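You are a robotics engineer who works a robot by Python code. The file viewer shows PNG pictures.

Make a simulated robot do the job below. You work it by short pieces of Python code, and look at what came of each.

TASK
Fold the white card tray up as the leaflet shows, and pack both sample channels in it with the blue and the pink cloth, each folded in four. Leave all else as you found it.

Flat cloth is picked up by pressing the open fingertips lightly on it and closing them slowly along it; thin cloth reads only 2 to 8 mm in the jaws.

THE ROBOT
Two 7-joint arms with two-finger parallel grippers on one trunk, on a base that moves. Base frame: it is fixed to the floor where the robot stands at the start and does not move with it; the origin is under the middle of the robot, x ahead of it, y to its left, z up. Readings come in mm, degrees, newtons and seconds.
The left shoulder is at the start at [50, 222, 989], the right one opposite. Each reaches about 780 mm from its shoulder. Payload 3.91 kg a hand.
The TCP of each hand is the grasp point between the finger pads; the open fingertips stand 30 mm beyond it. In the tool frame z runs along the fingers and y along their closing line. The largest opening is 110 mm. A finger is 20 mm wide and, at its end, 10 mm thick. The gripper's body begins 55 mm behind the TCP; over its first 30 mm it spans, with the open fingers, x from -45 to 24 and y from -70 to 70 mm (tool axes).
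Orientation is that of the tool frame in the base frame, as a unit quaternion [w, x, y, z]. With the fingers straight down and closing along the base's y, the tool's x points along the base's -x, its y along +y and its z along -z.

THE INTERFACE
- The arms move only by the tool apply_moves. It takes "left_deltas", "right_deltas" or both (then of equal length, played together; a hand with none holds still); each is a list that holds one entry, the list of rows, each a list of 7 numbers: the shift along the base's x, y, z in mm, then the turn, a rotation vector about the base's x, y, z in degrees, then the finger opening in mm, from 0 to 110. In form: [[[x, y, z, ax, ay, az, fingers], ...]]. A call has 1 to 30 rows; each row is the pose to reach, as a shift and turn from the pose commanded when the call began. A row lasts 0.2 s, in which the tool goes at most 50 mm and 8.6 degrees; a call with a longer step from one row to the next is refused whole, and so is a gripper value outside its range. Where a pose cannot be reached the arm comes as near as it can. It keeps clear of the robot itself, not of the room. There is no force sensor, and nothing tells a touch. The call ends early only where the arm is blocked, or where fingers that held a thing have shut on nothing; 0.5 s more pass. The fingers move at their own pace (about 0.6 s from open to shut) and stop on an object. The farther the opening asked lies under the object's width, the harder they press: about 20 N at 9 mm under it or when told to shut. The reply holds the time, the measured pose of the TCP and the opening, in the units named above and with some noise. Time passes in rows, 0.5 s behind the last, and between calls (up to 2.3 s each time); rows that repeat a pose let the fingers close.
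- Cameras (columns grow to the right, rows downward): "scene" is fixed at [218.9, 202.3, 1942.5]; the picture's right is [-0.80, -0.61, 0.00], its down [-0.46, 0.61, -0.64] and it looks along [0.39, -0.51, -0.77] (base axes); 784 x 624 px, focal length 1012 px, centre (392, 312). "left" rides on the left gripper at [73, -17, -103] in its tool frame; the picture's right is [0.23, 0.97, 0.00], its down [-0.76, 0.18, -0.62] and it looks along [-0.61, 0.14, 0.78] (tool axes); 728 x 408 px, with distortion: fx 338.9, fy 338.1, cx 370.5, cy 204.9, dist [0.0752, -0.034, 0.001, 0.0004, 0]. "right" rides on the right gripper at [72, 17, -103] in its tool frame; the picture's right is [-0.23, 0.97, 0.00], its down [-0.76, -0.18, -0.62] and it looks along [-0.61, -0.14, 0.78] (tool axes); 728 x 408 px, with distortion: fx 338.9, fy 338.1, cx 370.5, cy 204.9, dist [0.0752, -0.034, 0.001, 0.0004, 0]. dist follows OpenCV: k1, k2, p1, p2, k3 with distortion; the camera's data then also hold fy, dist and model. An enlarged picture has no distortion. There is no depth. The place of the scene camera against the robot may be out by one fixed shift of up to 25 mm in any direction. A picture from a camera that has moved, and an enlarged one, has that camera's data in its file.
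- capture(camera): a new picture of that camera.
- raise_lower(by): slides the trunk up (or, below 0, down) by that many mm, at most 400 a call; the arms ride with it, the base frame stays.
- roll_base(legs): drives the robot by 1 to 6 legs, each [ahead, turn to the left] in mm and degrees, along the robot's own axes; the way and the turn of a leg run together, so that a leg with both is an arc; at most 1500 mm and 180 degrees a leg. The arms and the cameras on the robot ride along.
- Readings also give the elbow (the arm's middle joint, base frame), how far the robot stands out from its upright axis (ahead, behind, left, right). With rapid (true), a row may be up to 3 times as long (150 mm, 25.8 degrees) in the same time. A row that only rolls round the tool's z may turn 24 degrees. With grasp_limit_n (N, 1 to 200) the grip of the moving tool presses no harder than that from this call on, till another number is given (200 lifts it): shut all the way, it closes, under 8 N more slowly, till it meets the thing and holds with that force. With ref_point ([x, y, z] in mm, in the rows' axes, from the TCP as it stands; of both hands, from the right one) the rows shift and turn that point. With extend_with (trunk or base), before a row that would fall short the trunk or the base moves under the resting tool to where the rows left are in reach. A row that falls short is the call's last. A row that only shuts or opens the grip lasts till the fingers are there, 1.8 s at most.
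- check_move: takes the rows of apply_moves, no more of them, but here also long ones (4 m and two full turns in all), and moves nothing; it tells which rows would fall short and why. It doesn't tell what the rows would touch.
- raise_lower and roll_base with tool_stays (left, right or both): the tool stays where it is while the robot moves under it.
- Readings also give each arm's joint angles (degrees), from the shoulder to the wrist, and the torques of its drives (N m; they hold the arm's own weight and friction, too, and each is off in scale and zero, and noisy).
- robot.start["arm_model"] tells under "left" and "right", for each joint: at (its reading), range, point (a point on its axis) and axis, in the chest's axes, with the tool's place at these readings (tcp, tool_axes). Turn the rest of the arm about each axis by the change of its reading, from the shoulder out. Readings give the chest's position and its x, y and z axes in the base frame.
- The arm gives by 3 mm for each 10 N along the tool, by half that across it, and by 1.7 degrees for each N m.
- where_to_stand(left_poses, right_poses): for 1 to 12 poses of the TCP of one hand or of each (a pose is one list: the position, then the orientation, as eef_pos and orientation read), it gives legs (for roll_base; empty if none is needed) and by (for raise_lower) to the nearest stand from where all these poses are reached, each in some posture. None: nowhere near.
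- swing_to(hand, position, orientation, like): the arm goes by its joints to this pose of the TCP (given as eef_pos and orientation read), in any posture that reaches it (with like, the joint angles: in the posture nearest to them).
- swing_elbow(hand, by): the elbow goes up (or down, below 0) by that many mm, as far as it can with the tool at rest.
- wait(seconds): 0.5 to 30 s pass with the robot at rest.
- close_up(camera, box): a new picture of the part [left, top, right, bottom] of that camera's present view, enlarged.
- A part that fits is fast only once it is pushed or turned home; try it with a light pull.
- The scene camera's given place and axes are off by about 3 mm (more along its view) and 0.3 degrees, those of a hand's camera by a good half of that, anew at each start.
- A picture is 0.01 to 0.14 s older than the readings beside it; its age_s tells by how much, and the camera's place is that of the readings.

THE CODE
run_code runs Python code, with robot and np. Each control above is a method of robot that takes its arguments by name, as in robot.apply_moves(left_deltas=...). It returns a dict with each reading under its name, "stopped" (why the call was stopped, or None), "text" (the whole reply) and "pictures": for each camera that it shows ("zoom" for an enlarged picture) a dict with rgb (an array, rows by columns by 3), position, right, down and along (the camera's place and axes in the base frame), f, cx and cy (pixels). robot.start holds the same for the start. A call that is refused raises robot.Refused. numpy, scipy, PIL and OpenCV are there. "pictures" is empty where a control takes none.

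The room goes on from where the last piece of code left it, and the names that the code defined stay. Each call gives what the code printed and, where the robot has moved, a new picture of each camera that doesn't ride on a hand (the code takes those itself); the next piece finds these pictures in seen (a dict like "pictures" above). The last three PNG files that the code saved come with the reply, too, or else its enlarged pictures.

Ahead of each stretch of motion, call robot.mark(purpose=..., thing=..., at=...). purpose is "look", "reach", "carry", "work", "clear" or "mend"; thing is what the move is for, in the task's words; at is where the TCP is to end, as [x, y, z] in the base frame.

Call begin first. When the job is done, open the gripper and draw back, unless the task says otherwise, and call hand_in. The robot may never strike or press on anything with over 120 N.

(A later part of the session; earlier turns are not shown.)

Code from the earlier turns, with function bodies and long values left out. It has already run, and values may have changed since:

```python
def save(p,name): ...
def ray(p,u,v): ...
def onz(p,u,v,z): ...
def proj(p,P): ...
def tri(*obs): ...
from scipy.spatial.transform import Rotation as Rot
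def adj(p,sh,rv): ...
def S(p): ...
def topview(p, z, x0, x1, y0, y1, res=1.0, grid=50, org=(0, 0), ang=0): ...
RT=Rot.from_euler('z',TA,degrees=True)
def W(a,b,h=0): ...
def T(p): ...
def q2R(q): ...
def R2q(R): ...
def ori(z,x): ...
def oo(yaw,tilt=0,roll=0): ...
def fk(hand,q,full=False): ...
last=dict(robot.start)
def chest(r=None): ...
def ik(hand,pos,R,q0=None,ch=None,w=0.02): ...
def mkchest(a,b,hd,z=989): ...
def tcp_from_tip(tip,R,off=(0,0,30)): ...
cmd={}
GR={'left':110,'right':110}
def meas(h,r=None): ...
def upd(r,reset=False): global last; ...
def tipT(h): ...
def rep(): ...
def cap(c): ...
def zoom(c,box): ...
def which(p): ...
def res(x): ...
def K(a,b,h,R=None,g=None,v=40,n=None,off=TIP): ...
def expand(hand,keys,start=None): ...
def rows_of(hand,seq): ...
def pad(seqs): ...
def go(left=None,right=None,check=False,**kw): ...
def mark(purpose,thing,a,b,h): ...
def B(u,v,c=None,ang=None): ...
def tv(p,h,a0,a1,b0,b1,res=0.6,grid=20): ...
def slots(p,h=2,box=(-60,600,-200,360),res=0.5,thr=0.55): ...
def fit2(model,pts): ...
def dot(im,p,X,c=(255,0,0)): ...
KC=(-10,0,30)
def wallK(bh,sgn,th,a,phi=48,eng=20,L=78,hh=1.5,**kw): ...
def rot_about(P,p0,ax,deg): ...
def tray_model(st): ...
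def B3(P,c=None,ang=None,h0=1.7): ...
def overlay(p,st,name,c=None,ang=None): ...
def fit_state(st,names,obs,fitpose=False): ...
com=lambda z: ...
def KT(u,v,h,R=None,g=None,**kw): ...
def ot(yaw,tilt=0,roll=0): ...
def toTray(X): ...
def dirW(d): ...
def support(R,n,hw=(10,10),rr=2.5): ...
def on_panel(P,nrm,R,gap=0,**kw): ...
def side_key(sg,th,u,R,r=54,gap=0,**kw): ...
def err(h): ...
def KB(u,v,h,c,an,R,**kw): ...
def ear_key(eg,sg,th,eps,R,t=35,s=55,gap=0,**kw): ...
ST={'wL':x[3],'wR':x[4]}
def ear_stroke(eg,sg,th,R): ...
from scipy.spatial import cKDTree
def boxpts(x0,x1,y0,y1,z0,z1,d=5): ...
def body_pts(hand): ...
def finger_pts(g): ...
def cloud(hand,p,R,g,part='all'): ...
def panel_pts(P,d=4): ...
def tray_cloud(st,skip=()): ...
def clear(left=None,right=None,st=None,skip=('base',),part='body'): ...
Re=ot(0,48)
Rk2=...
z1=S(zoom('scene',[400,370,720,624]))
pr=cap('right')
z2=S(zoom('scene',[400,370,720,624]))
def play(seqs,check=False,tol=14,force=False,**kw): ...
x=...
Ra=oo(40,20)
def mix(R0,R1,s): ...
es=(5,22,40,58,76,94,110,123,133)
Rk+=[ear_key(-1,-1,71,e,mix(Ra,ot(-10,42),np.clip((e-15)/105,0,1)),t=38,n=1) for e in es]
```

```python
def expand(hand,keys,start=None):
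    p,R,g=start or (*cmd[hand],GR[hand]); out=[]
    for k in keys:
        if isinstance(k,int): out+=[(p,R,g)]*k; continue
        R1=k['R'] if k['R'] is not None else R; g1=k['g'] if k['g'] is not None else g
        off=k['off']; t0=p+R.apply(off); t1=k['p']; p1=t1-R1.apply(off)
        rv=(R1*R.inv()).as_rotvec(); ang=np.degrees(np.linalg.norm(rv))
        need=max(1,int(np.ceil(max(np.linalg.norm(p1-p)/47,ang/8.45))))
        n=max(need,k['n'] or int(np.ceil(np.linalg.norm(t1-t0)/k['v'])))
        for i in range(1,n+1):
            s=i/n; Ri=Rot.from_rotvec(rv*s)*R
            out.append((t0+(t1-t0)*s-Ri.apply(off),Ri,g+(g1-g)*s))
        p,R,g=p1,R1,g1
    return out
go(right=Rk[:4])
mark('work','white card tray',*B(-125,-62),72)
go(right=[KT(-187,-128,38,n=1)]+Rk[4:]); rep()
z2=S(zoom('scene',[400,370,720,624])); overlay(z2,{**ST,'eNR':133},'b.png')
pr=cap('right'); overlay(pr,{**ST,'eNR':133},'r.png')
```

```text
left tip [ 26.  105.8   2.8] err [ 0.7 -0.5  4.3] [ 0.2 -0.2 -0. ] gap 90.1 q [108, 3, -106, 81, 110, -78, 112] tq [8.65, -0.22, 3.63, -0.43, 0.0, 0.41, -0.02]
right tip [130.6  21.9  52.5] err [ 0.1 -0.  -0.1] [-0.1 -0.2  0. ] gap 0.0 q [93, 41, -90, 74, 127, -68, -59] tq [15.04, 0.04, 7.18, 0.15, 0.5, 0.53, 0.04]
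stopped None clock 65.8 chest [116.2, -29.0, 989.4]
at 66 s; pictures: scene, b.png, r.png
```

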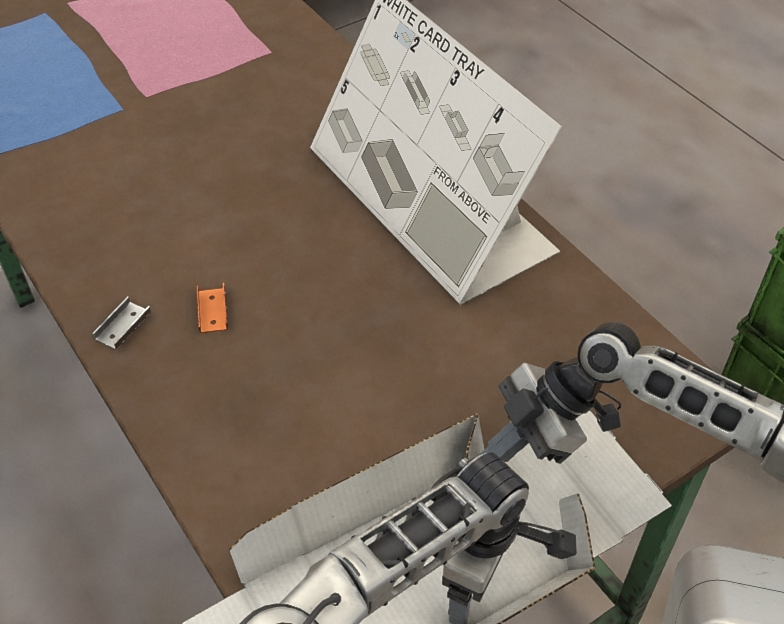

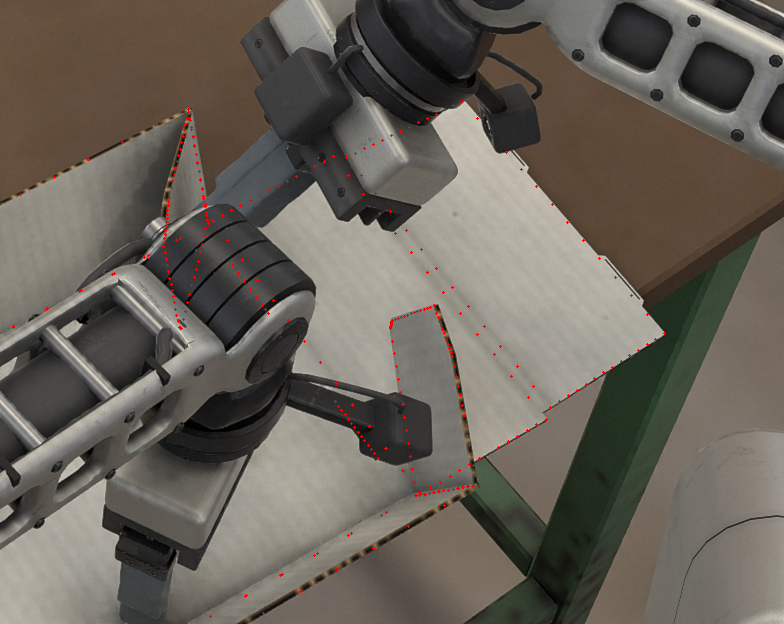

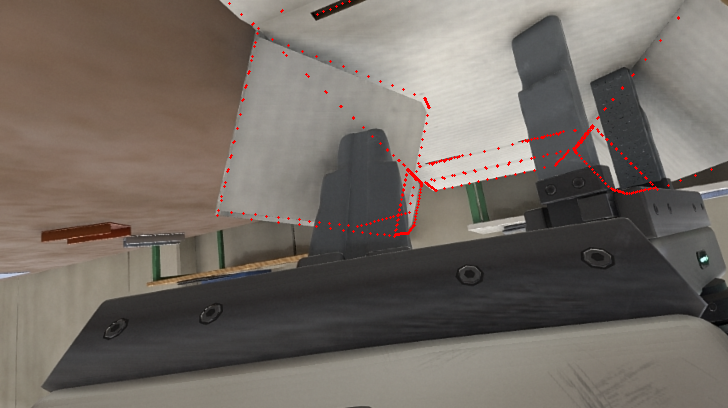

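```python
ST['eNR']=68
La=oo(-40,20)
Lk=[KT(-20,45,45,oo(22,0),70,n=2),KT(50,-10,100,mix(oo(28,0),La,0.45),40,n=3),KT(160,-110,105,mix(oo(28,0),La,0.9),5,n=4),KT(188,-143,85,La,0,n=1),KT(188,-147,62,n=1),KT(188,-143,40,n=1)]
Rk=[KT(-128,-50,62,n=2),KT(-150,-35,100,ot(-8,34),n=2),KT(-85,-10,112,ot(-3,16),50,n=3),KT(-30,0,70,ot(0,0),90,n=3),KT(-30,0,14,n=2),KT(-30,0,-1.8,n=2)]
go(left=Lk,right=Rk,check=True); clear(Lk,Rk,ST,part='all')
```

```text
14 rows; every row is in reach
hand-hand [48, 61, 85, 108, 91, 74, 71, 70, 75, 85, 105, 126, 128, 126]
left body height 106 all-tray [17, 34, 57, 79, 101, 101, 76, 53, 39, 34, 23, 19, 14, 1]
right body height 78 all-tray [0, 0, 2, 9, 24, 44, 64, 73, 65, 57, 48, 38, 36, 35]
at 66 s; pictures: scene
```

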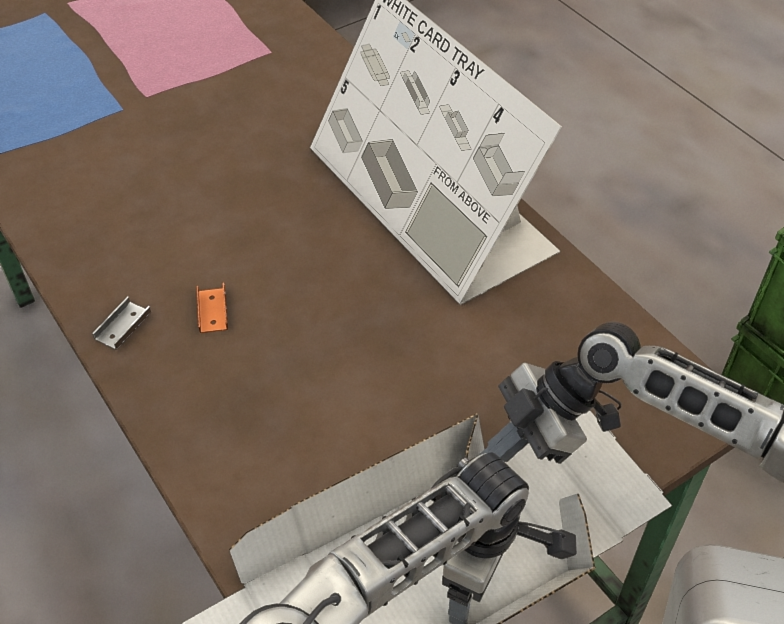

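```python
Rk=[KT(-135,-52,58,n=2),KT(-165,-40,98,ot(-8,36),n=2),KT(-150,-25,115,ot(-6,28),15,n=2),KT(-85,-10,112,ot(-3,14),55,n=3),KT(-30,0,70,ot(0,0),90,n=3),KT(-30,0,14,n=2),KT(-30,0,-1.8,n=2)]
Lk2=[3]+Lk[:5]
clear(Lk2,Rk,ST,part='all')
mark('reach','white card tray',*B(188,-147),90)
go(left=Lk2,right=Rk); rep()
z2=S(zoom('scene',[220,370,720,624])); overlay(z2,ST,'b.png')
pr=cap('right'); overlay(pr,ST,'r.png'); pl=cap('left'); overlay(pl,ST,'l.png')
```

```text
hand-hand [50, 66, 76, 85, 75, 78, 67, 49, 36, 37, 40, 49, 85, 107, 127, 128]
left body height 83 all-tray [1, 1, 1, 17, 34, 57, 79, 101, 101, 76, 53, 39, 34, 23, 19, 14]
right body height 76 all-tray [0, 0, 0, 12, 17, 25, 32, 46, 63, 72, 65, 57, 48, 38, 36, 35]
left tip [237.1 304.6  62.3] err [-0.3  0.   0.3] [ 0.2 -0.1 -0.3] gap 0.0 q [103, 35, -98, 72, 98, -74, 7] tq [13.76, -0.56, 6.08, -0.42, -0.26, 0.36, -0.01]
right tip [76.5 96.4  2.8] err [ 0.1 -0.3  4.6] [0.2 0.  0. ] gap 89.7 q [105, 18, -106, 82, 106, -81, -35] tq [9.33, 0.26, 3.86, -1.34, -0.27, 0.26, -0.01]
stopped None clock 69.6 chest [115.9, -29.0, 989.7]
at 70 s; pictures: scene, b.png, r.png, l.png
```

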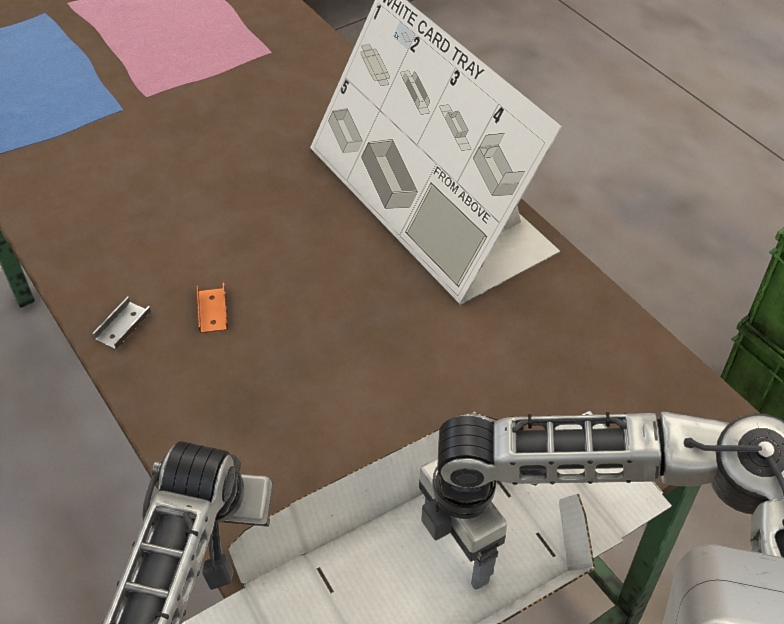

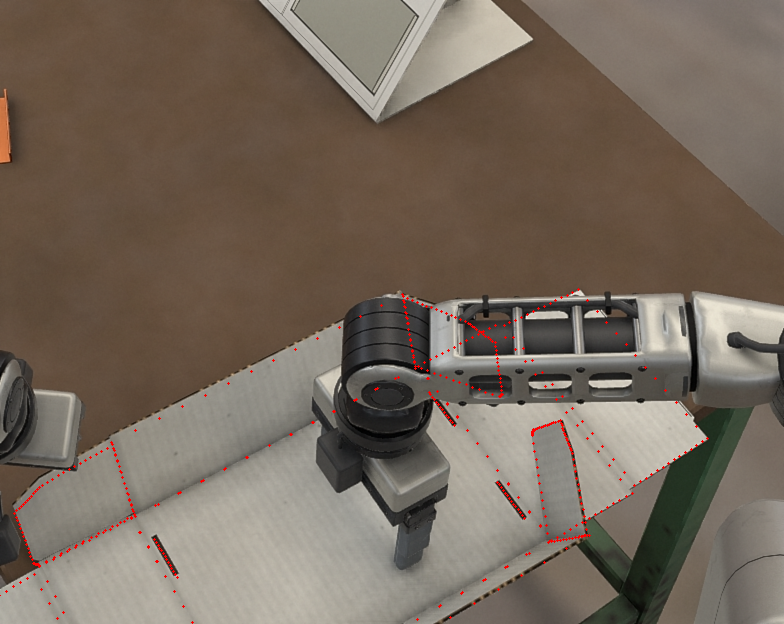

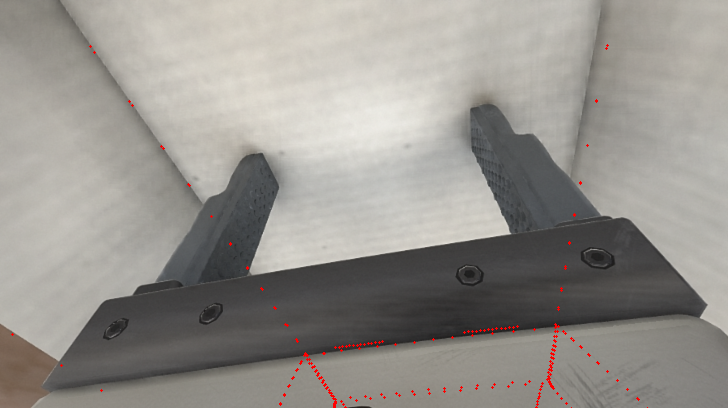

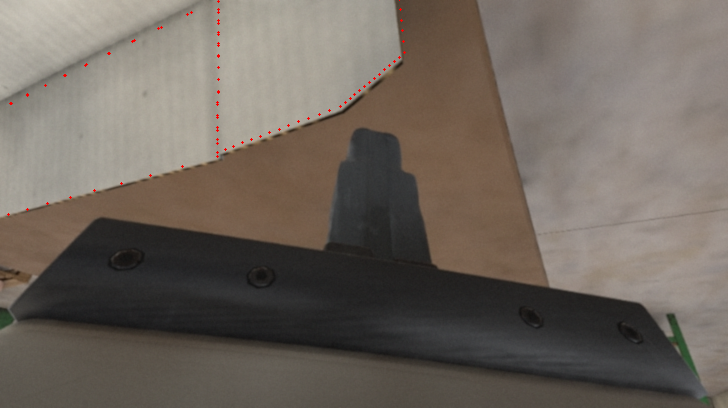

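```python
Lb=ot(190,42); Lc=ot(186,42)
es=(5,22,40,58,76,94,110,123,133)
L1=[KT(188,-143,40,n=1),KT(187,-128,38,n=1)]+[ear_key(1,-1,70,e,mix(La,Lb,np.clip((e-15)/105,0,1)),t=38,n=1) for e in es]
L2=[KT(150,-48,56,n=2),KT(205,-20,55,n=2),KT(243,35,48,Lc,n=2),KT(243,120,38,n=2),KT(215,146,30,n=1),KT(186,139,28,n=1)]
L3=[ear_key(1,1,66,e,Lc,n=1) for e in es]
go(left=L1+L2+L3,check=True); clear(L1+L2+L3,None,{**ST,'eFR':68}); clear(L1+L2,None,{**ST,'eFR':68},part='fingers')
```

```text
30 rows; every row is in reach
hand-hand [126, 117, 110, 109, 113, 117, 116, 107, 92, 85, 81, 98, 119, 144, 170, 189, 210, 217, 230, 220, 195, 183, 174, 162, 145, 126, 109, 97, 88, 84]
left body height 48 body-tray [26, 24, 22, 33, 45, 52, 52, 45, 34, 25, 19, 36, 54, 73, 87, 86, 93, 91, 88, 68, 46, 47, 51, 52, 49, 45, 40, 37, 35, 33]
hand-hand [126, 117, 110, 109, 113, 117, 116, 107, 92, 85, 81, 98, 119, 144, 170, 189, 210, 217, 230, 220, 195]
left body height 48 fingers-tray [47, 41, 31, 29, 20, 8, 0, 0, 0, 1, 3, 0, 0, 5, 35, 44, 41, 30, 19, 17, 6]
at 70 s; pictures: scene
```

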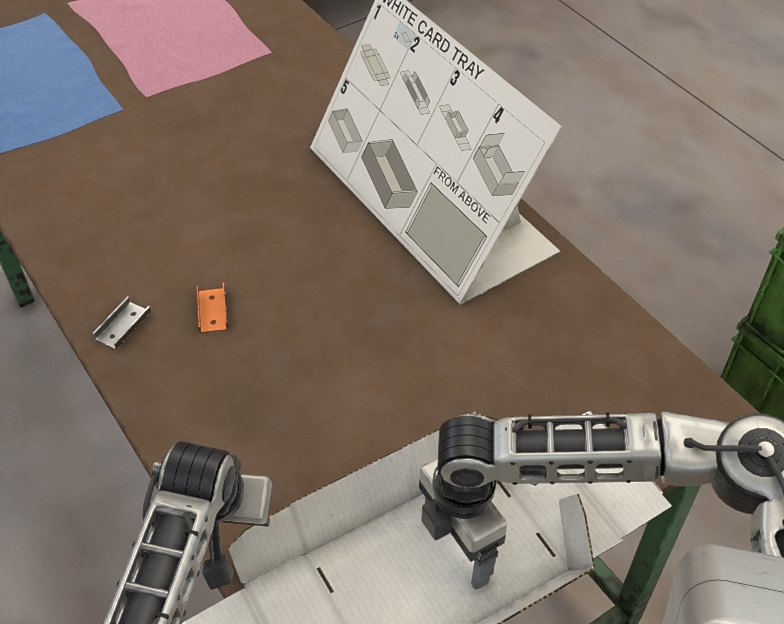

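```python
mark('work','white card tray',*B(125,-62),72)
go(left=L1); print(round(err('left'),1))
pl1=cap('left'); overlay(pl1,{**ST,'eFR':133},'a.png')
assert err('left')<4
mark('work','white card tray',*B(125,62),72)
go(left=L2+L3); rep()
ST['eFR']=68
z2=S(zoom('scene',[220,370,720,624])); overlay(z2,{**ST,'eFL':133},'b.png')
pl=cap('left'); overlay(pl,{**ST,'eFL':133},'l.png')
```

```text
0.6
left tip [ 23.1 231.   52.2] err [-0.2 -0.5 -0.3] [ 0.  -0.2  0. ] gap 0.0 q [92, 57, -86, 120, 106, -54, -19] tq [9.09, -0.58, 6.24, 0.62, 0.01, 0.71, -0.01]
right tip [76.6 96.4  2.8] err [ 0.2 -0.2  4.6] [0.2 0.  0. ] gap 89.7 q [105, 18, -106, 82, 106, -81, -35] tq [9.68, 0.65, 3.83, -0.95, -0.27, 0.32, 0.0]
stopped None clock 76.7 chest [116.0, -28.9, 988.8]
at 77 s; pictures: scene, a.png, b.png, l.png
```

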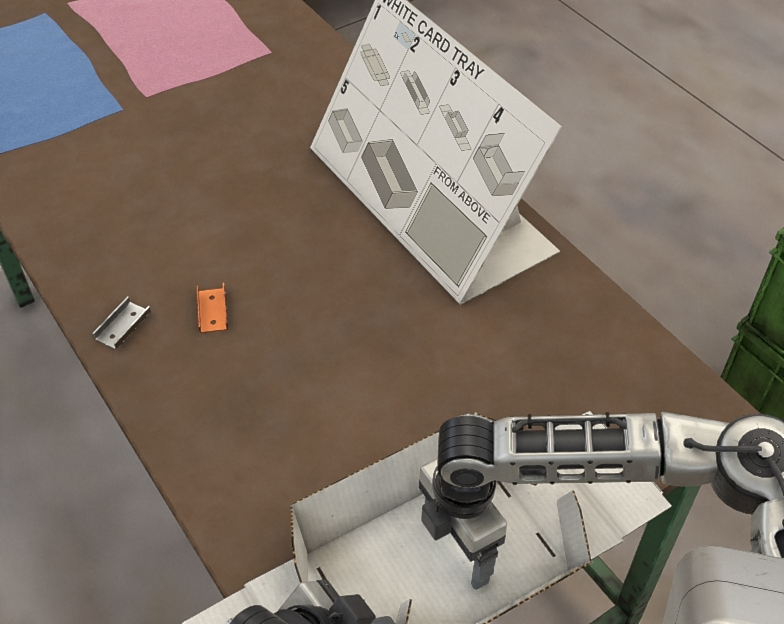

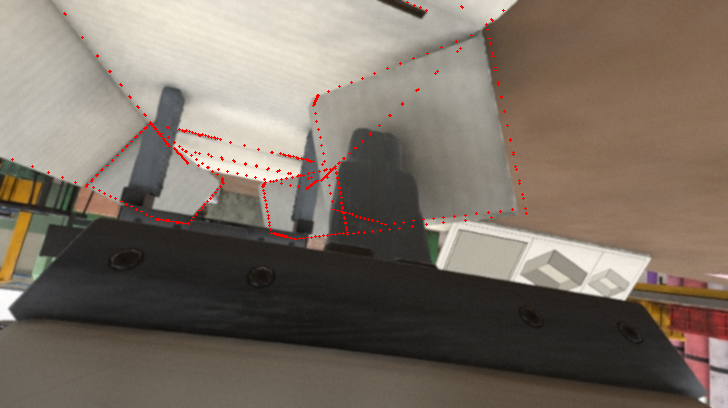

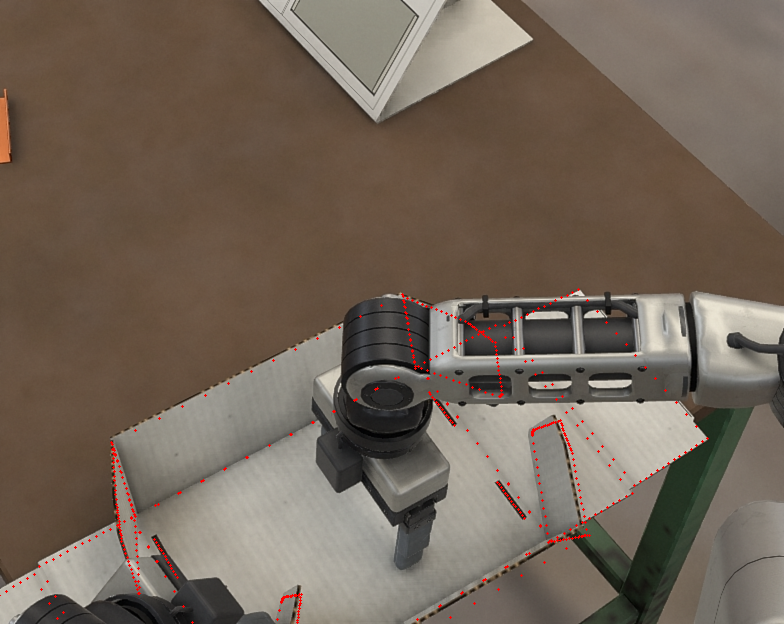

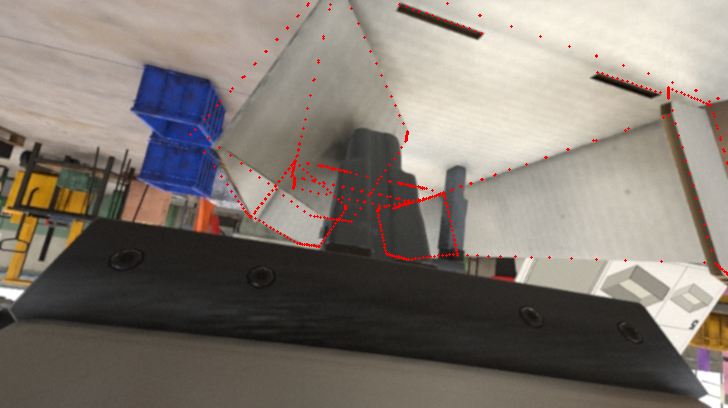

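```python
ST['eFL']=68
Lf=ot(195,70); vv=10
def end_key(eg,al,v,R,r=62,gap=0,**kw):
    t=np.radians(al); return on_panel([eg*(134.5+r*np.cos(t)),v,1.5+r*np.sin(t)],[eg*np.sin(t),0,-np.cos(t)],R,gap,**kw)
L1=[KT(150,52,56,n=2),KT(220,40,55,ot(188,48),n=2),KT(305,25,40,ot(192,60),n=2),KT(325,20,5,Lf,n=2),KT(305,17,-16,off=KC,n=1),KT(246,vv,-25,off=KC,n=3)]
L2=[KT(246,vv,-8,off=KC,n=1),KT(244,vv,10,off=KC,n=1),KT(239,vv,26,off=KC,n=1),KT(220,vv,35,off=KC,n=1),KT(196,vv,41,off=KC,n=1)]+[end_key(1,al,vv,Lf,r=np.interp(al,[45,90],[68,60]),n=1) for al in (46,57,68,79,88,93)]
go(left=L1+L2,check=True); clear(L1,None,ST,part='all')
sq=expand('left',L1+L2)
print([int(min(T(cloud('left',*s))[T(cloud('left',*s))[:,1]<363][:,2].tolist()+[999])) for s in sq])
q=last['left_joint angles']
for s in sq[::3]:
    q,e=ik('left',s[0],s[1],q); print(q.round(0),round(e,1))
```

```text
23 rows; every row is in reach
hand-hand [101, 121, 154, 187, 229, 272, 287, 302, 297, 281, 265, 249]
left body height -88 all-tray [0, 0, 16, 47, 39, 33, 24, 26, 17, 12, 8, 3]
[47, 49, 48, 47, 999, 999, 999, 999, 999, 999, 999, 999, 999, 999, 999, 16, 22, 33, 41, 48, 51, 52, 52]
[ 91.  61. -85. 119. 109. -55. -25.] 0.0
[ 86.  77. -83. 114. 124. -57. -48.] 0.0
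[ 76.  88. -90. 100. 156. -56. -89.] 0.0
[  45.   82.  -67.   98.  162.  -49. -101.] 0.0
[ 48.  79. -68. 103. 157. -43. -94.] 0.0
[ 54.  79. -67. 109. 150. -40. -81.] 0.0
[ 61.  75. -69. 113. 141. -35. -67.] 0.0
[ 66.  71. -73. 115. 132. -31. -56.] 0.0
at 77 s; pictures: scene
```

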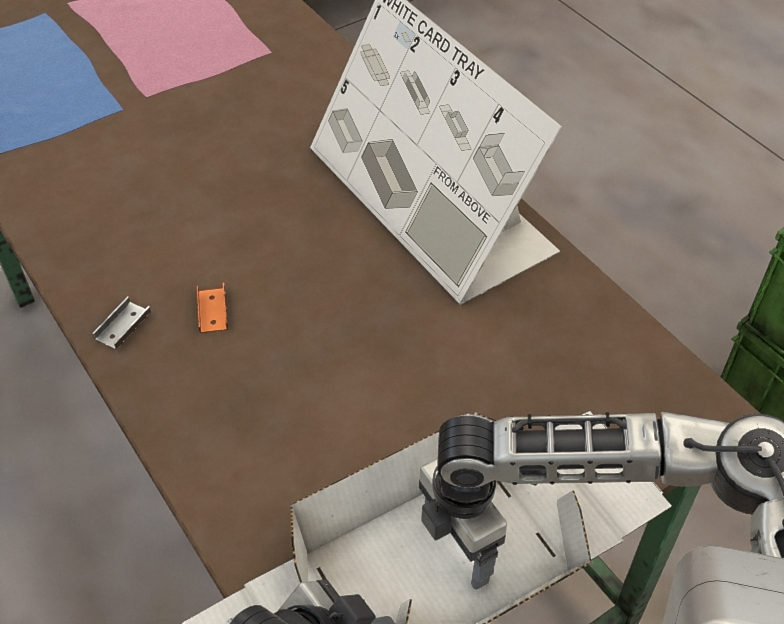

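```python
mark('reach','white card tray',*B(275,10),-20)
go(left=L1[:4]); rep()
pl=cap('left'); im=pl['rgb'].copy()
for a in range(0,200,20): dot(im,pl,W(a,360,-3),(0,255,0))
pl['rgb']=im; overlay(pl,ST,'l.png')
z2=S(zoom('scene',[150,370,720,624])); overlay(z2,ST,'b.png')
```

```text
left tip [ 79.5 452.3   4.6] err [-0.1  0.1 -0.5] [-0.1  0.1 -0. ] gap 0.0 q [65, 88, -85, 97, 165, -56, -100] tq [5.85, 4.21, 6.5, 0.62, 0.66, -0.19, -0.08]
right tip [76.6 96.4  2.8] err [ 0.2 -0.2  4.6] [0.2 0.  0. ] gap 89.7 q [105, 18, -106, 82, 106, -82, -35] tq [9.7, 0.6, 3.63, -0.97, -0.3, 0.32, 0.02]
stopped None clock 79.3 chest [116.0, -29.0, 986.8]
at 79 s; pictures: scene, l.png, b.png
```

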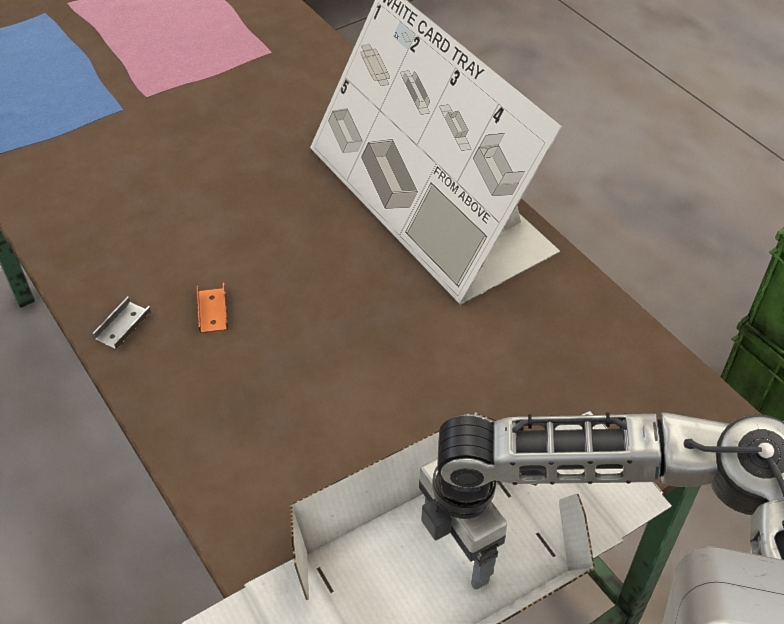

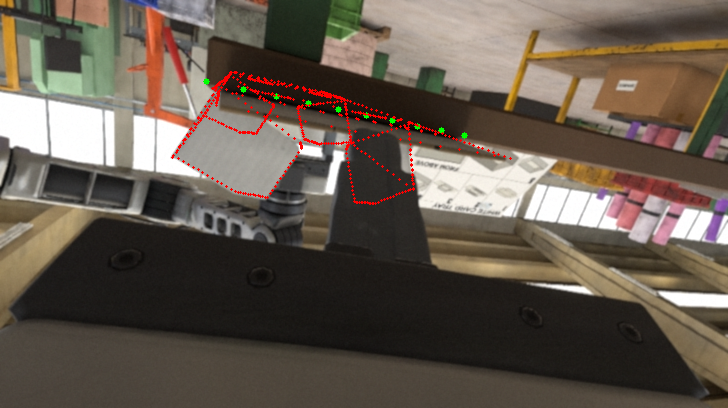

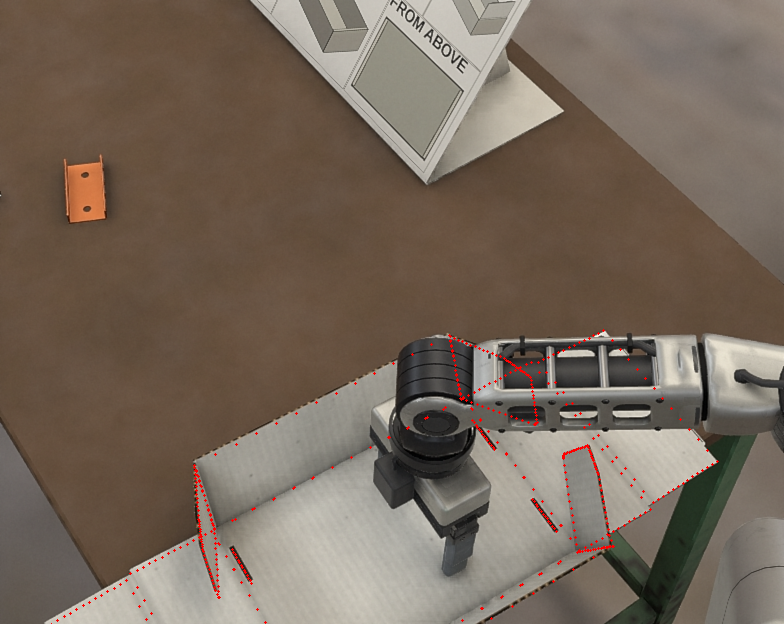

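```python
go(left=L1[4:]); rep()
assert err('left')<3
mark('work','white card tray',*B(165,15),70)
go(left=L2[:7]); rep()
z1=S(zoom('scene',[150,370,720,624])); overlay(z1,{**ST,'F':57},'a.png')
assert err('left')<4
go(left=L2[7:]); rep()
z2=S(zoom('scene',[200,420,520,624])); overlay(z2,{**ST,'F':92,'eFL':90,'eFR':90},'b.png')
pr=cap('right'); save(pr,'r.png')
```

```text
left tip [ 83.1 375.8 -34.7] err [-0.6 -0.1 -0.4] [-0.2  0.  -0.1] gap 0.0 q [40, 78, -61, 101, 155, -43, -95] tq [7.26, 7.78, 6.44, 1.92, 0.41, -0.12, 0.0]
right tip [76.6 96.4  2.8] err [ 0.2 -0.2  4.6] [0.2 0.  0. ] gap 89.7 q [105, 18, -106, 82, 106, -82, -35] tq [9.45, 0.61, 3.76, -1.11, -0.25, 0.35, 0.0]
stopped None clock 81.2 chest [116.0, -28.9, 986.8]
left tip [ 79.7 305.7  50.9] err [-0.3  0.2 -0.5] [-0.1  0.1 -0.3] gap 0.0 q [53, 74, -60, 113, 137, -37, -64] tq [7.43, 3.73, 6.39, 2.33, 0.42, 0.46, -0.05]
right tip [76.9 96.2  2.8] err [ 0.5 -0.5  4.6] [0.2 0.  0. ] gap 90.1 q [105, 18, -106, 82, 106, -82, -35] tq [9.62, 0.78, 3.93, -0.34, -0.06, 0.42, 0.03]
stopped None clock 82.9 chest [116.0, -28.9, 986.8]
left tip [ 76.7 264.4  61.7] err [-0.5  0.6 -0.2] [-0.2  0.1 -0.2] gap 0.0 q [61, 69, -66, 116, 128, -32, -52] tq [7.84, 2.11, 6.0, 1.57, 0.14, 0.35, -0.05]
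right tip [76.9 96.1  2.8] err [ 0.6 -0.5  4.6] [0.2 0.  0. ] gap 90.1 q [105, 18, -105, 82, 106, -82, -35] tq [9.47, 0.14, 3.92, -0.71, -0.03, 0.35, 0.04]
stopped None clock 84.2 chest [116.0, -28.9, 986.0]
at 84 s; pictures: scene, a.png, b.png, r.png
```

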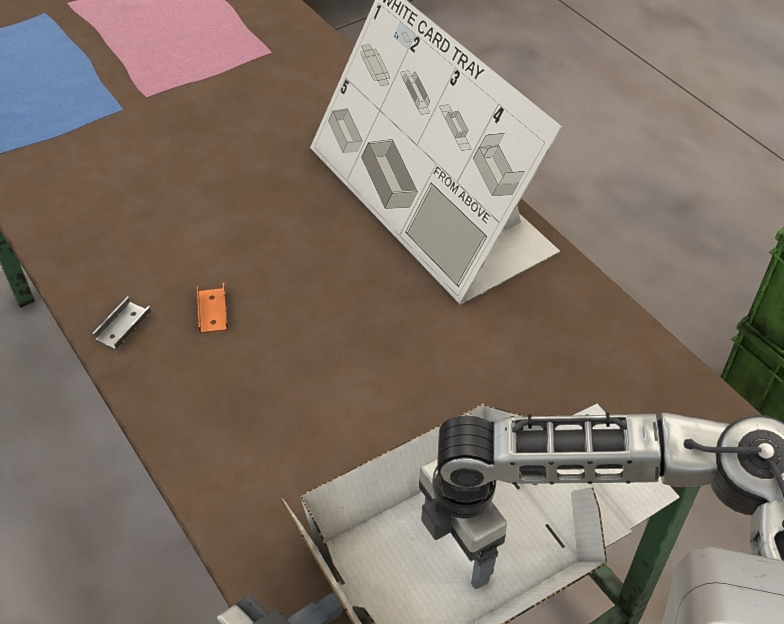

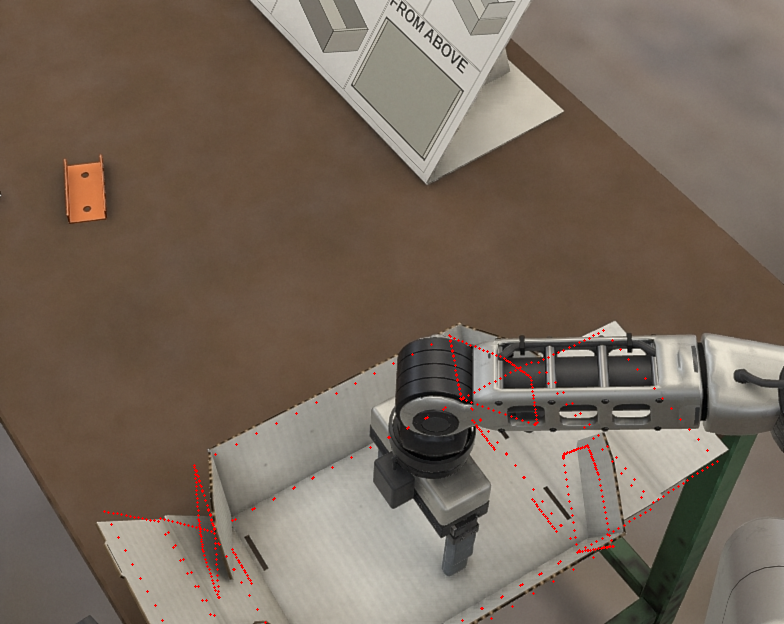

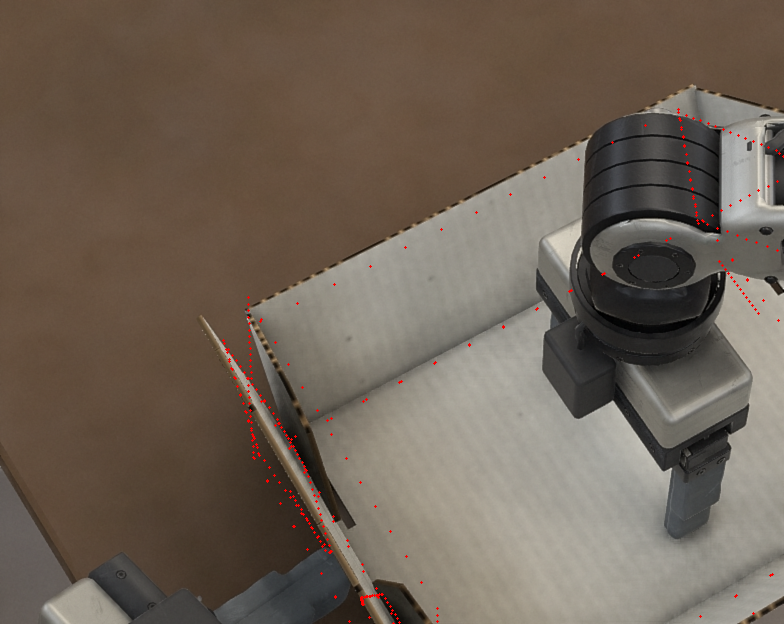

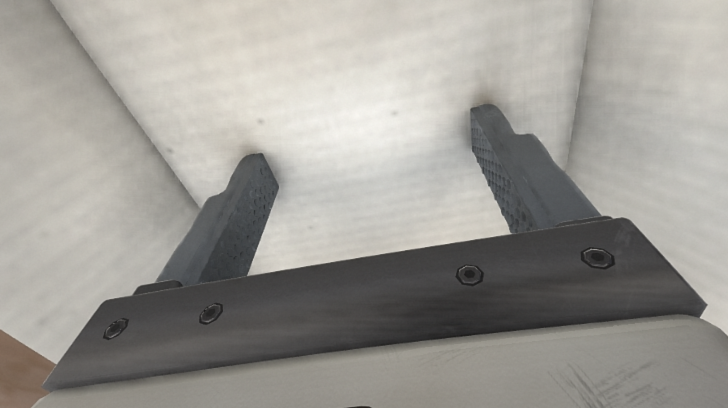

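```python
z3=S(zoom('scene',[480,380,720,624])); save(z3,'a.png')
P=S(seen['scene'])
ST['F']=80; ST['fF']=10; ST['eFL']=ST['eFR']=83
x=fit_state(ST,['wL','wR','F','fF','eFR','eNL'],[(P,'fN',2,597,404),(P,'fN',1,679,499),(P,'sN1',0,547,526),(P,'sN1',1,563,547),(z2,'wR',1,247,308),(z2,'wR',2,695,87),(z2,'fF',2,200,317),(z2,'F',2,249,407),(z2,'eFR',3,332,522),(P,'wL',2,606,562),(P,'eNL',3,591,488)],True)
BC,BA=x[:2],x[2]; ST.update(zip(['wL','wR','F','fF','eFR','eNL'],x[3:])); ST['eFL']=ST['eFR']
overlay(z2,ST,'b.png'); overlay(z3,ST,'a.png'); print(toTray(W(*tipT('left'))))
```

```text
pose [ 80.4 109.6  88. ] {'wL': np.float64(57.8), 'wR': np.float64(77.2), 'F': np.float64(76.9), 'fF': np.float64(4.3), 'eFR': np.float64(80.1), 'eNL': np.float64(68.9)} res [ -6.  -4.  -3.  -8.  -2.  -4.  -0.  -3.  11.  34.   8.  12.   6.   9.
 -12. -18. -10. -25.   4.  -1.  -0.  -1.]
[154.58930214   9.17886901  61.65038334]
at 84 s; pictures: b.png, a.png
```

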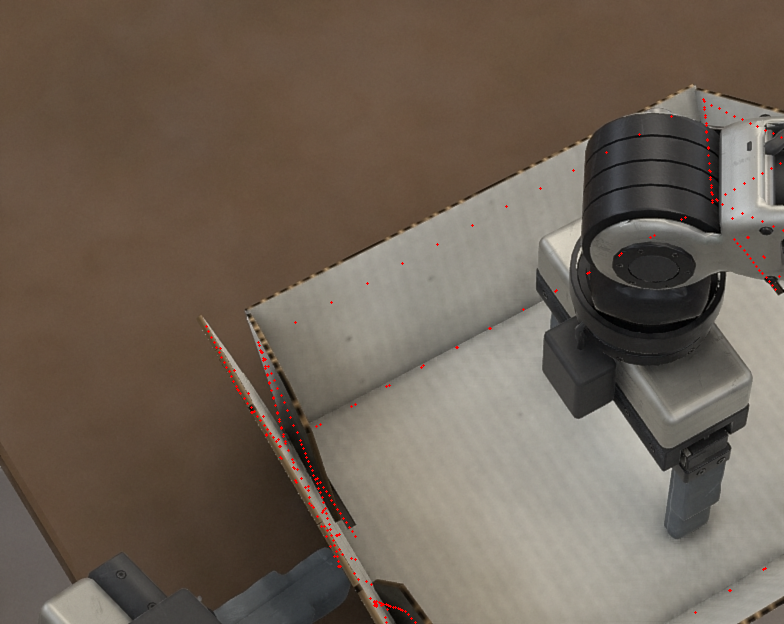

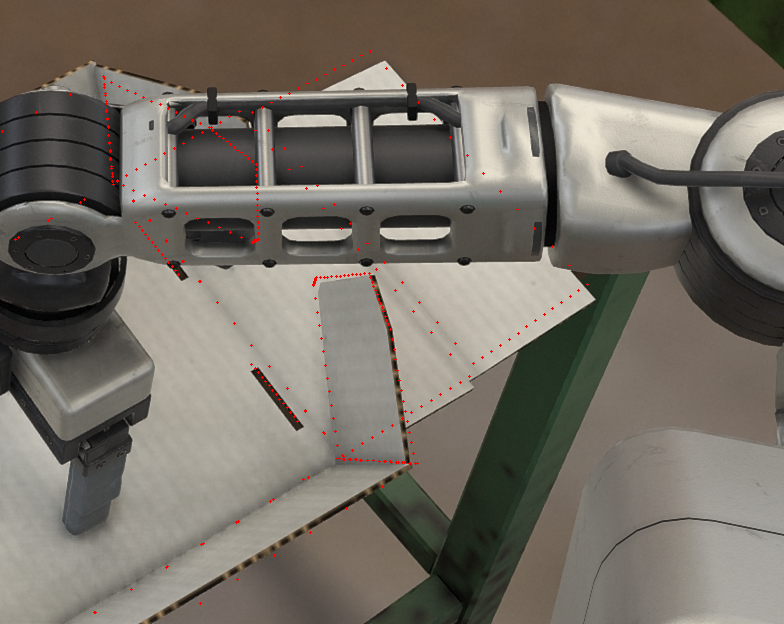

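```python
BC,BA=np.array([80.,111.]),86.3; ST.update(wL=65,wR=69)
x=fit_state(ST,['wL','wR','eNL'],[(z3,'fN',2,386,61),(z3,'fN',1,595,299),(z3,'sN1',0,256,369),(z3,'sN1',1,300,428),(z2,'wR',1,247,308),(z2,'wR',2,695,87),(z3,'wL',2,409,463),(z3,'eNL',3,373,275)],True)
BC,BA=x[:2],x[2]; ST.update(zip(['wL','wR','eNL'],x[3:]))
x=fit_state(ST,['F','fF'],[(z2,'fF',2,200,317),(z2,'F',2,249,407)],False); ST['F'],ST['fF']=x[3:]
overlay(z2,ST,'b.png'); overlay(z3,ST,'a.png'); print(toTray(W(*tipT('left'))))
```

```text
pose [ 81.3 108.9  86. ] {'wL': np.float64(61.6), 'wR': np.float64(64.6), 'eNL': np.float64(65.8)} res [ 0. -1.  1.  1. -1.  1. -1. -0. -1.  2.  1. -3.  1.  0. -0. -1.]
pose [ 81.2 108.9  86.1] {'F': np.float64(74.1), 'fF': np.float64(7.7)} res [ -0.  -1. -18. -27.]
[154.74829218  15.33040051  61.65038334]
at 84 s; pictures: b.png, a.png
```

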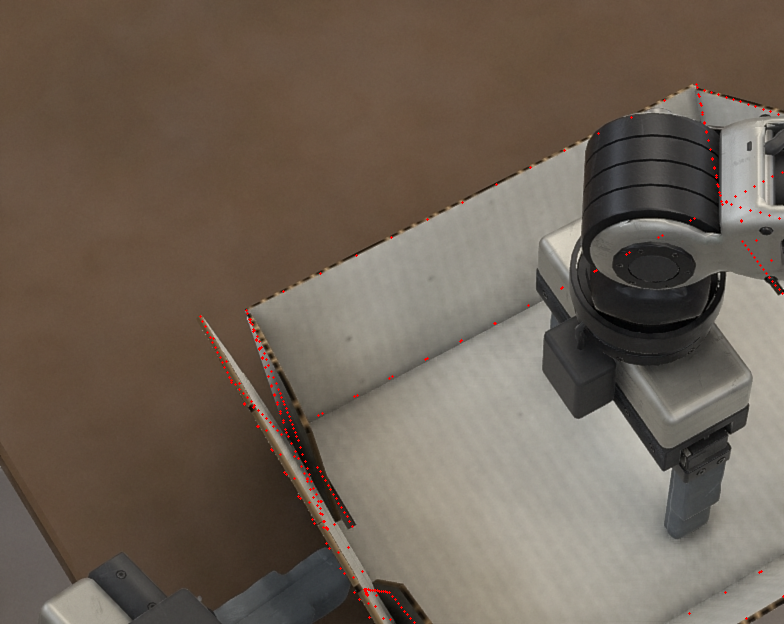

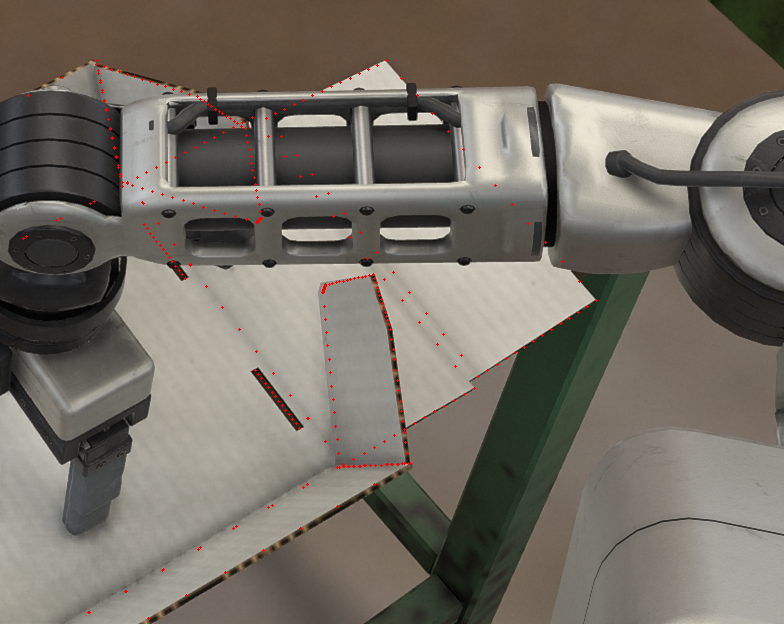

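```python
vv=15
mark('work','white card tray',*B(160,15),70)
go(left=[end_key(1,al,vv,Lf,r=r_,n=1) for al,r_ in ((83,61),(89,59),(94,57))]); rep()
z2=S(zoom('scene',[200,420,520,624])); overlay(z2,{**ST,'F':93,'eFL':92,'eFR':92},'a.png')
mark('clear','white card tray',*B(260,15),70)
go(left=[end_key(1,al,vv,Lf,r=58,n=1) for al in (75,55,40)]+[KT(235,vv,38,n=2),KT(285,vv,60,ot(195,62),n=2)]); rep()
z3=S(zoom('scene',[180,400,520,624])); save(z3,'b.png'); pl=cap('left'); save(pl,'l.png')
```

```text
left tip [ 75.5 246.3  59.5] err [-0.2  0.6  0.6] [-0.3 -0.  -0. ] gap 0.0 q [62, 67, -68, 116, 123, -30, -47] tq [7.79, 1.49, 5.32, 2.11, 0.07, 0.35, -0.05]
right tip [76.9 96.1  2.8] err [ 0.6 -0.5  4.6] [0.2 0.  0. ] gap 90.1 q [105, 18, -105, 82, 106, -82, -35] tq [9.58, 0.15, 4.02, -0.57, -0.01, 0.36, 0.04]
stopped None clock 85.2 chest [116.0, -28.8, 986.1]
left tip [ 85.8 394.6  59.9] err [-0.2  0.4 -0.2] [-0.2  0.3 -0.1] gap 0.0 q [56, 83, -58, 106, 141, -53, -67] tq [6.65, 5.04, 6.5, 0.97, 0.51, 0.38, -0.04]
right tip [76.9 96.1  2.8] err [ 0.6 -0.5  4.6] [0.2 0.  0. ] gap 90.1 q [105, 18, -105, 82, 106, -82, -35] tq [9.76, 0.47, 3.83, -0.54, -0.08, 0.36, 0.05]
stopped None clock 87.2 chest [116.0, -29.0, 986.3]
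at 87 s; pictures: scene, a.png, b.png, l.png
```

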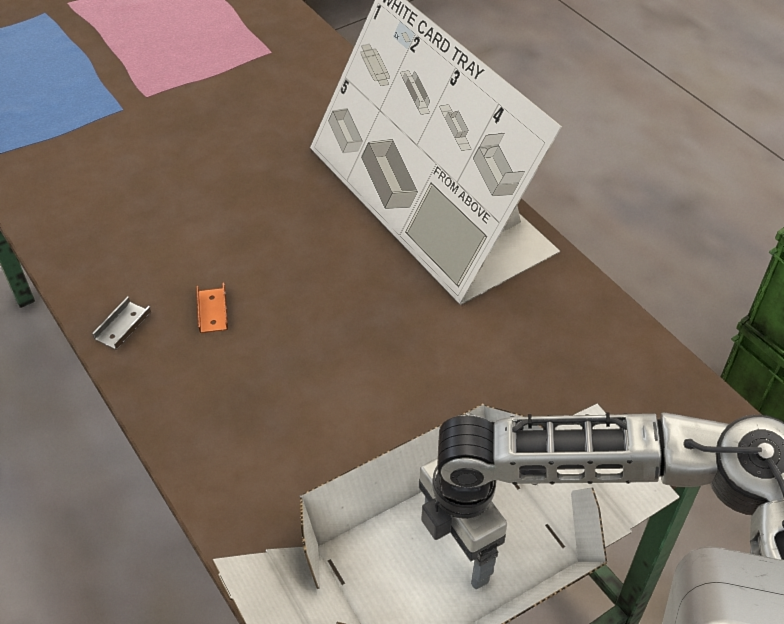

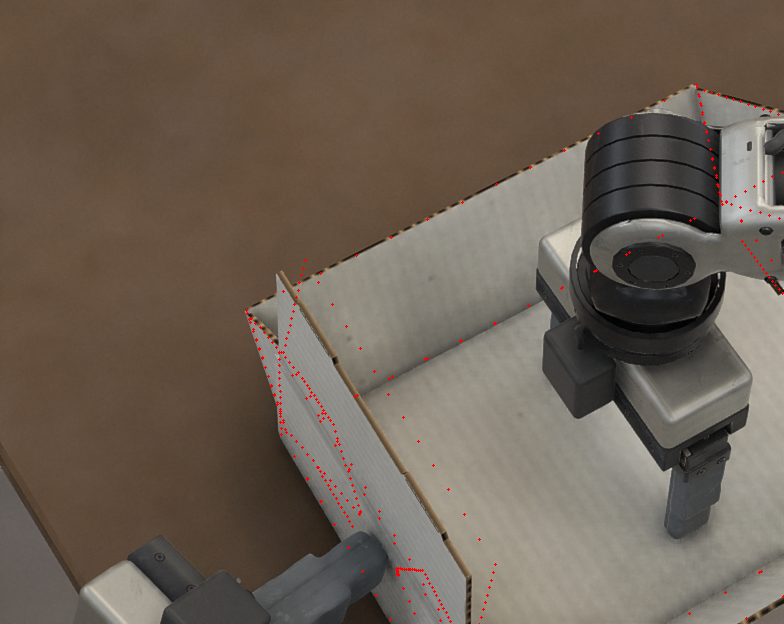

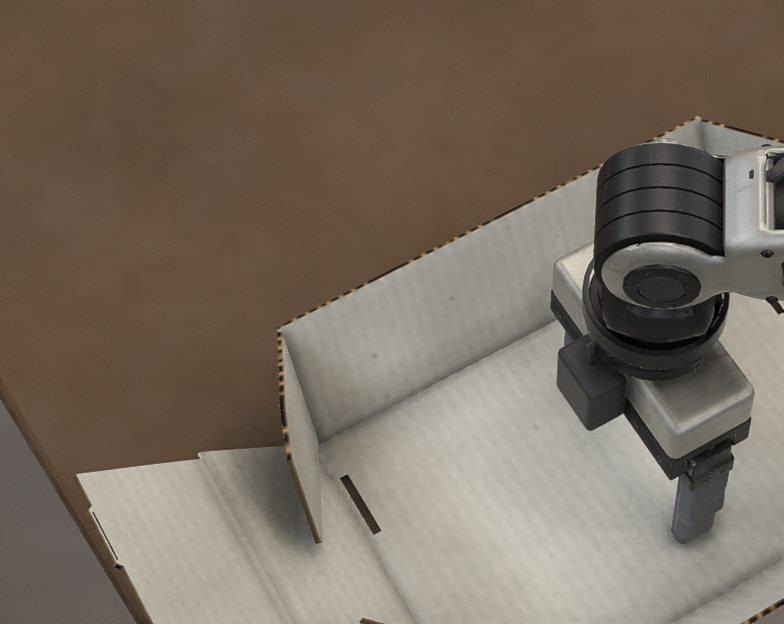

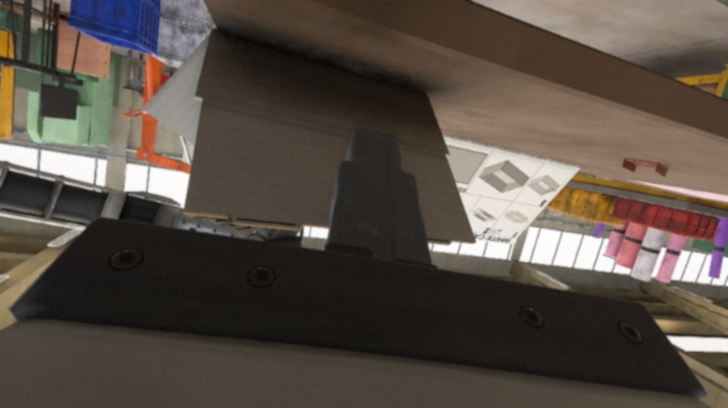

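```python
x=fit_state({**ST,'F':40,'fF':0,'eFR':68},['F','fF','wR','eFR'],[(z3,'fF',2,77,475),(z3,'F',2,199,453),(z3,'wR',1,279,330),(z3,'eFR',2,319,542),(z3,'sF-1',1,345,477),(z3,'sF-1',0,378,531)],True)
ST.update(zip(['F','fF','wR','eFR'],x[3:])); ST['eFL']=ST['eFR']; ST['wL']=64
FP=np.concatenate([boxpts(-10,10,-10,10,8,28.5,1.5),boxpts(-10,10,-15,15,-25,8,2),boxpts(-11,11,-19,19,-55,-25,3)])
def end_side_key(eg,al,R,r=68,v=80,gap=0,**kw):
    t=np.radians(al); d=np.array([eg*np.cos(t),0,np.sin(t)]); nr=np.array([eg*np.sin(t),0,-np.cos(t)]); H=np.array([eg*134.5,0,1.5])
    Kp=H+r*d+[0,v,0]
    Rt=(RT*Rot.from_euler('z',BA,degrees=True)).inv()*R
    P=Rt.apply(FP-KC)+Kp-H
    rr=P@d; ins=(rr<163)&(np.abs(P[:,1])<np.where(rr<80,91,86))
    sh=1.5+gap-(P[ins]@nr).min()
    return KT(*(Kp+nr*sh),R=R,off=KC,**kw)
Rs=oo(22,47)
for al in (0,10,30,50,70,92): k=end_side_key(-1,al,Rs); print(al,toTray(k['p']).round(0),T(k['p']).round(0))
Lk=[KT(315,12,110,ot(190,52),n=2),KT(285,10,150,ot(187,38),15,n=2),KT(130,10,140,ot(182,12),60,n=4),KT(20,10,95,ot(180,0),90,n=3),KT(0,10,50,n=1),KT(0,10,14,n=2),KT(0,10,-2.2,n=2)]
k0=end_side_key(-1,0,Rs,gap=3); p0=toTray(k0['p']); print(p0)
Rk=[KT(-14,5,50,g=70,n=2),KT(-50,25,115,mix(ot(0,0),Rs,0.3),40,n=3),KT(-170,130,110,mix(ot(0,0),Rs,0.8),0,n=5),KT(p0[0]-8,p0[1]+45,25,Rs,off=KC,n=3)]
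go(left=Lk,right=Rk,check=True); clear(Lk,Rk,ST,part='all')
R1=[KT(p0[0]-6,p0[1]+20,p0[2],off=KC,n=2),{**k0,'n':2}]
R2=[end_side_key(-1,al,Rs,r=np.interp(al,[0,50,92],[68,68,60]),v=np.interp(al,[30,70],[80,72]),n=1) for al in (4,12,21,31,42,53,64,75,85,93)]
go(left=Lk,right=Rk+R1+R2,check=True)
sq=expand('right',Rk+R1+R2)
print([int(min(T(cloud('right',*s))[T(cloud('right',*s))[:,0]>-3][:,2].tolist()+[999])) for s in sq])
print(cKDTree(tray_cloud({**ST,'N':93,'eNL':92,'eNR':92})).query(toTray(cloud('right',*sq[-1],'body')))[0].min())
```

```text
pose [ 81.1 108.6  86.1] {'F': np.float64(40.3), 'fF': np.float64(0.1), 'wR': np.float64(64.1), 'eFR': np.float64(68.0)} res [-1. -0.  1.  1. -1. -2.  0.  1.  0. -1.  0.  1.]
0 [-202.   80.  -14.] [-13. -88. -14.]
10 [-204.   80.    1.] [-13. -89.   1.]
30 [-198.   80.   27.] [-12. -83.  27.]
50 [-186.   80.   47.] [-11. -71.  47.]
70 [-167.   80.   62.] [-10. -52.  62.]
92 [-142.   80.   70.] [ -8. -27.  70.]
[-202.5          80.          -17.00532347]
17 rows; every row is in reach
hand-hand [247, 262, 265, 268, 255, 237, 220, 207, 204, 206, 188, 192, 195, 192, 191, 191, 188]
left body height 65 all-tray [36, 50, 46, 50, 37, 52, 52, 53, 64, 75, 64, 54, 44, 36, 29, 26, 25]
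right body height 25 all-tray [42, 58, 64, 71, 79, 63, 48, 26, 32, 49, 40, 54, 39, 39, 39, 39, 39]
27 rows; every row is in reach
[24, 49, 69, 89, 109, 107, 110, 113, 999, 999, 999, 999, 999, 999, 999, 999, 999, 999, 999, 999, 999, 999, 48, 53, 55, 55, 55]
40.93056287347386
at 87 s; pictures: scene
```

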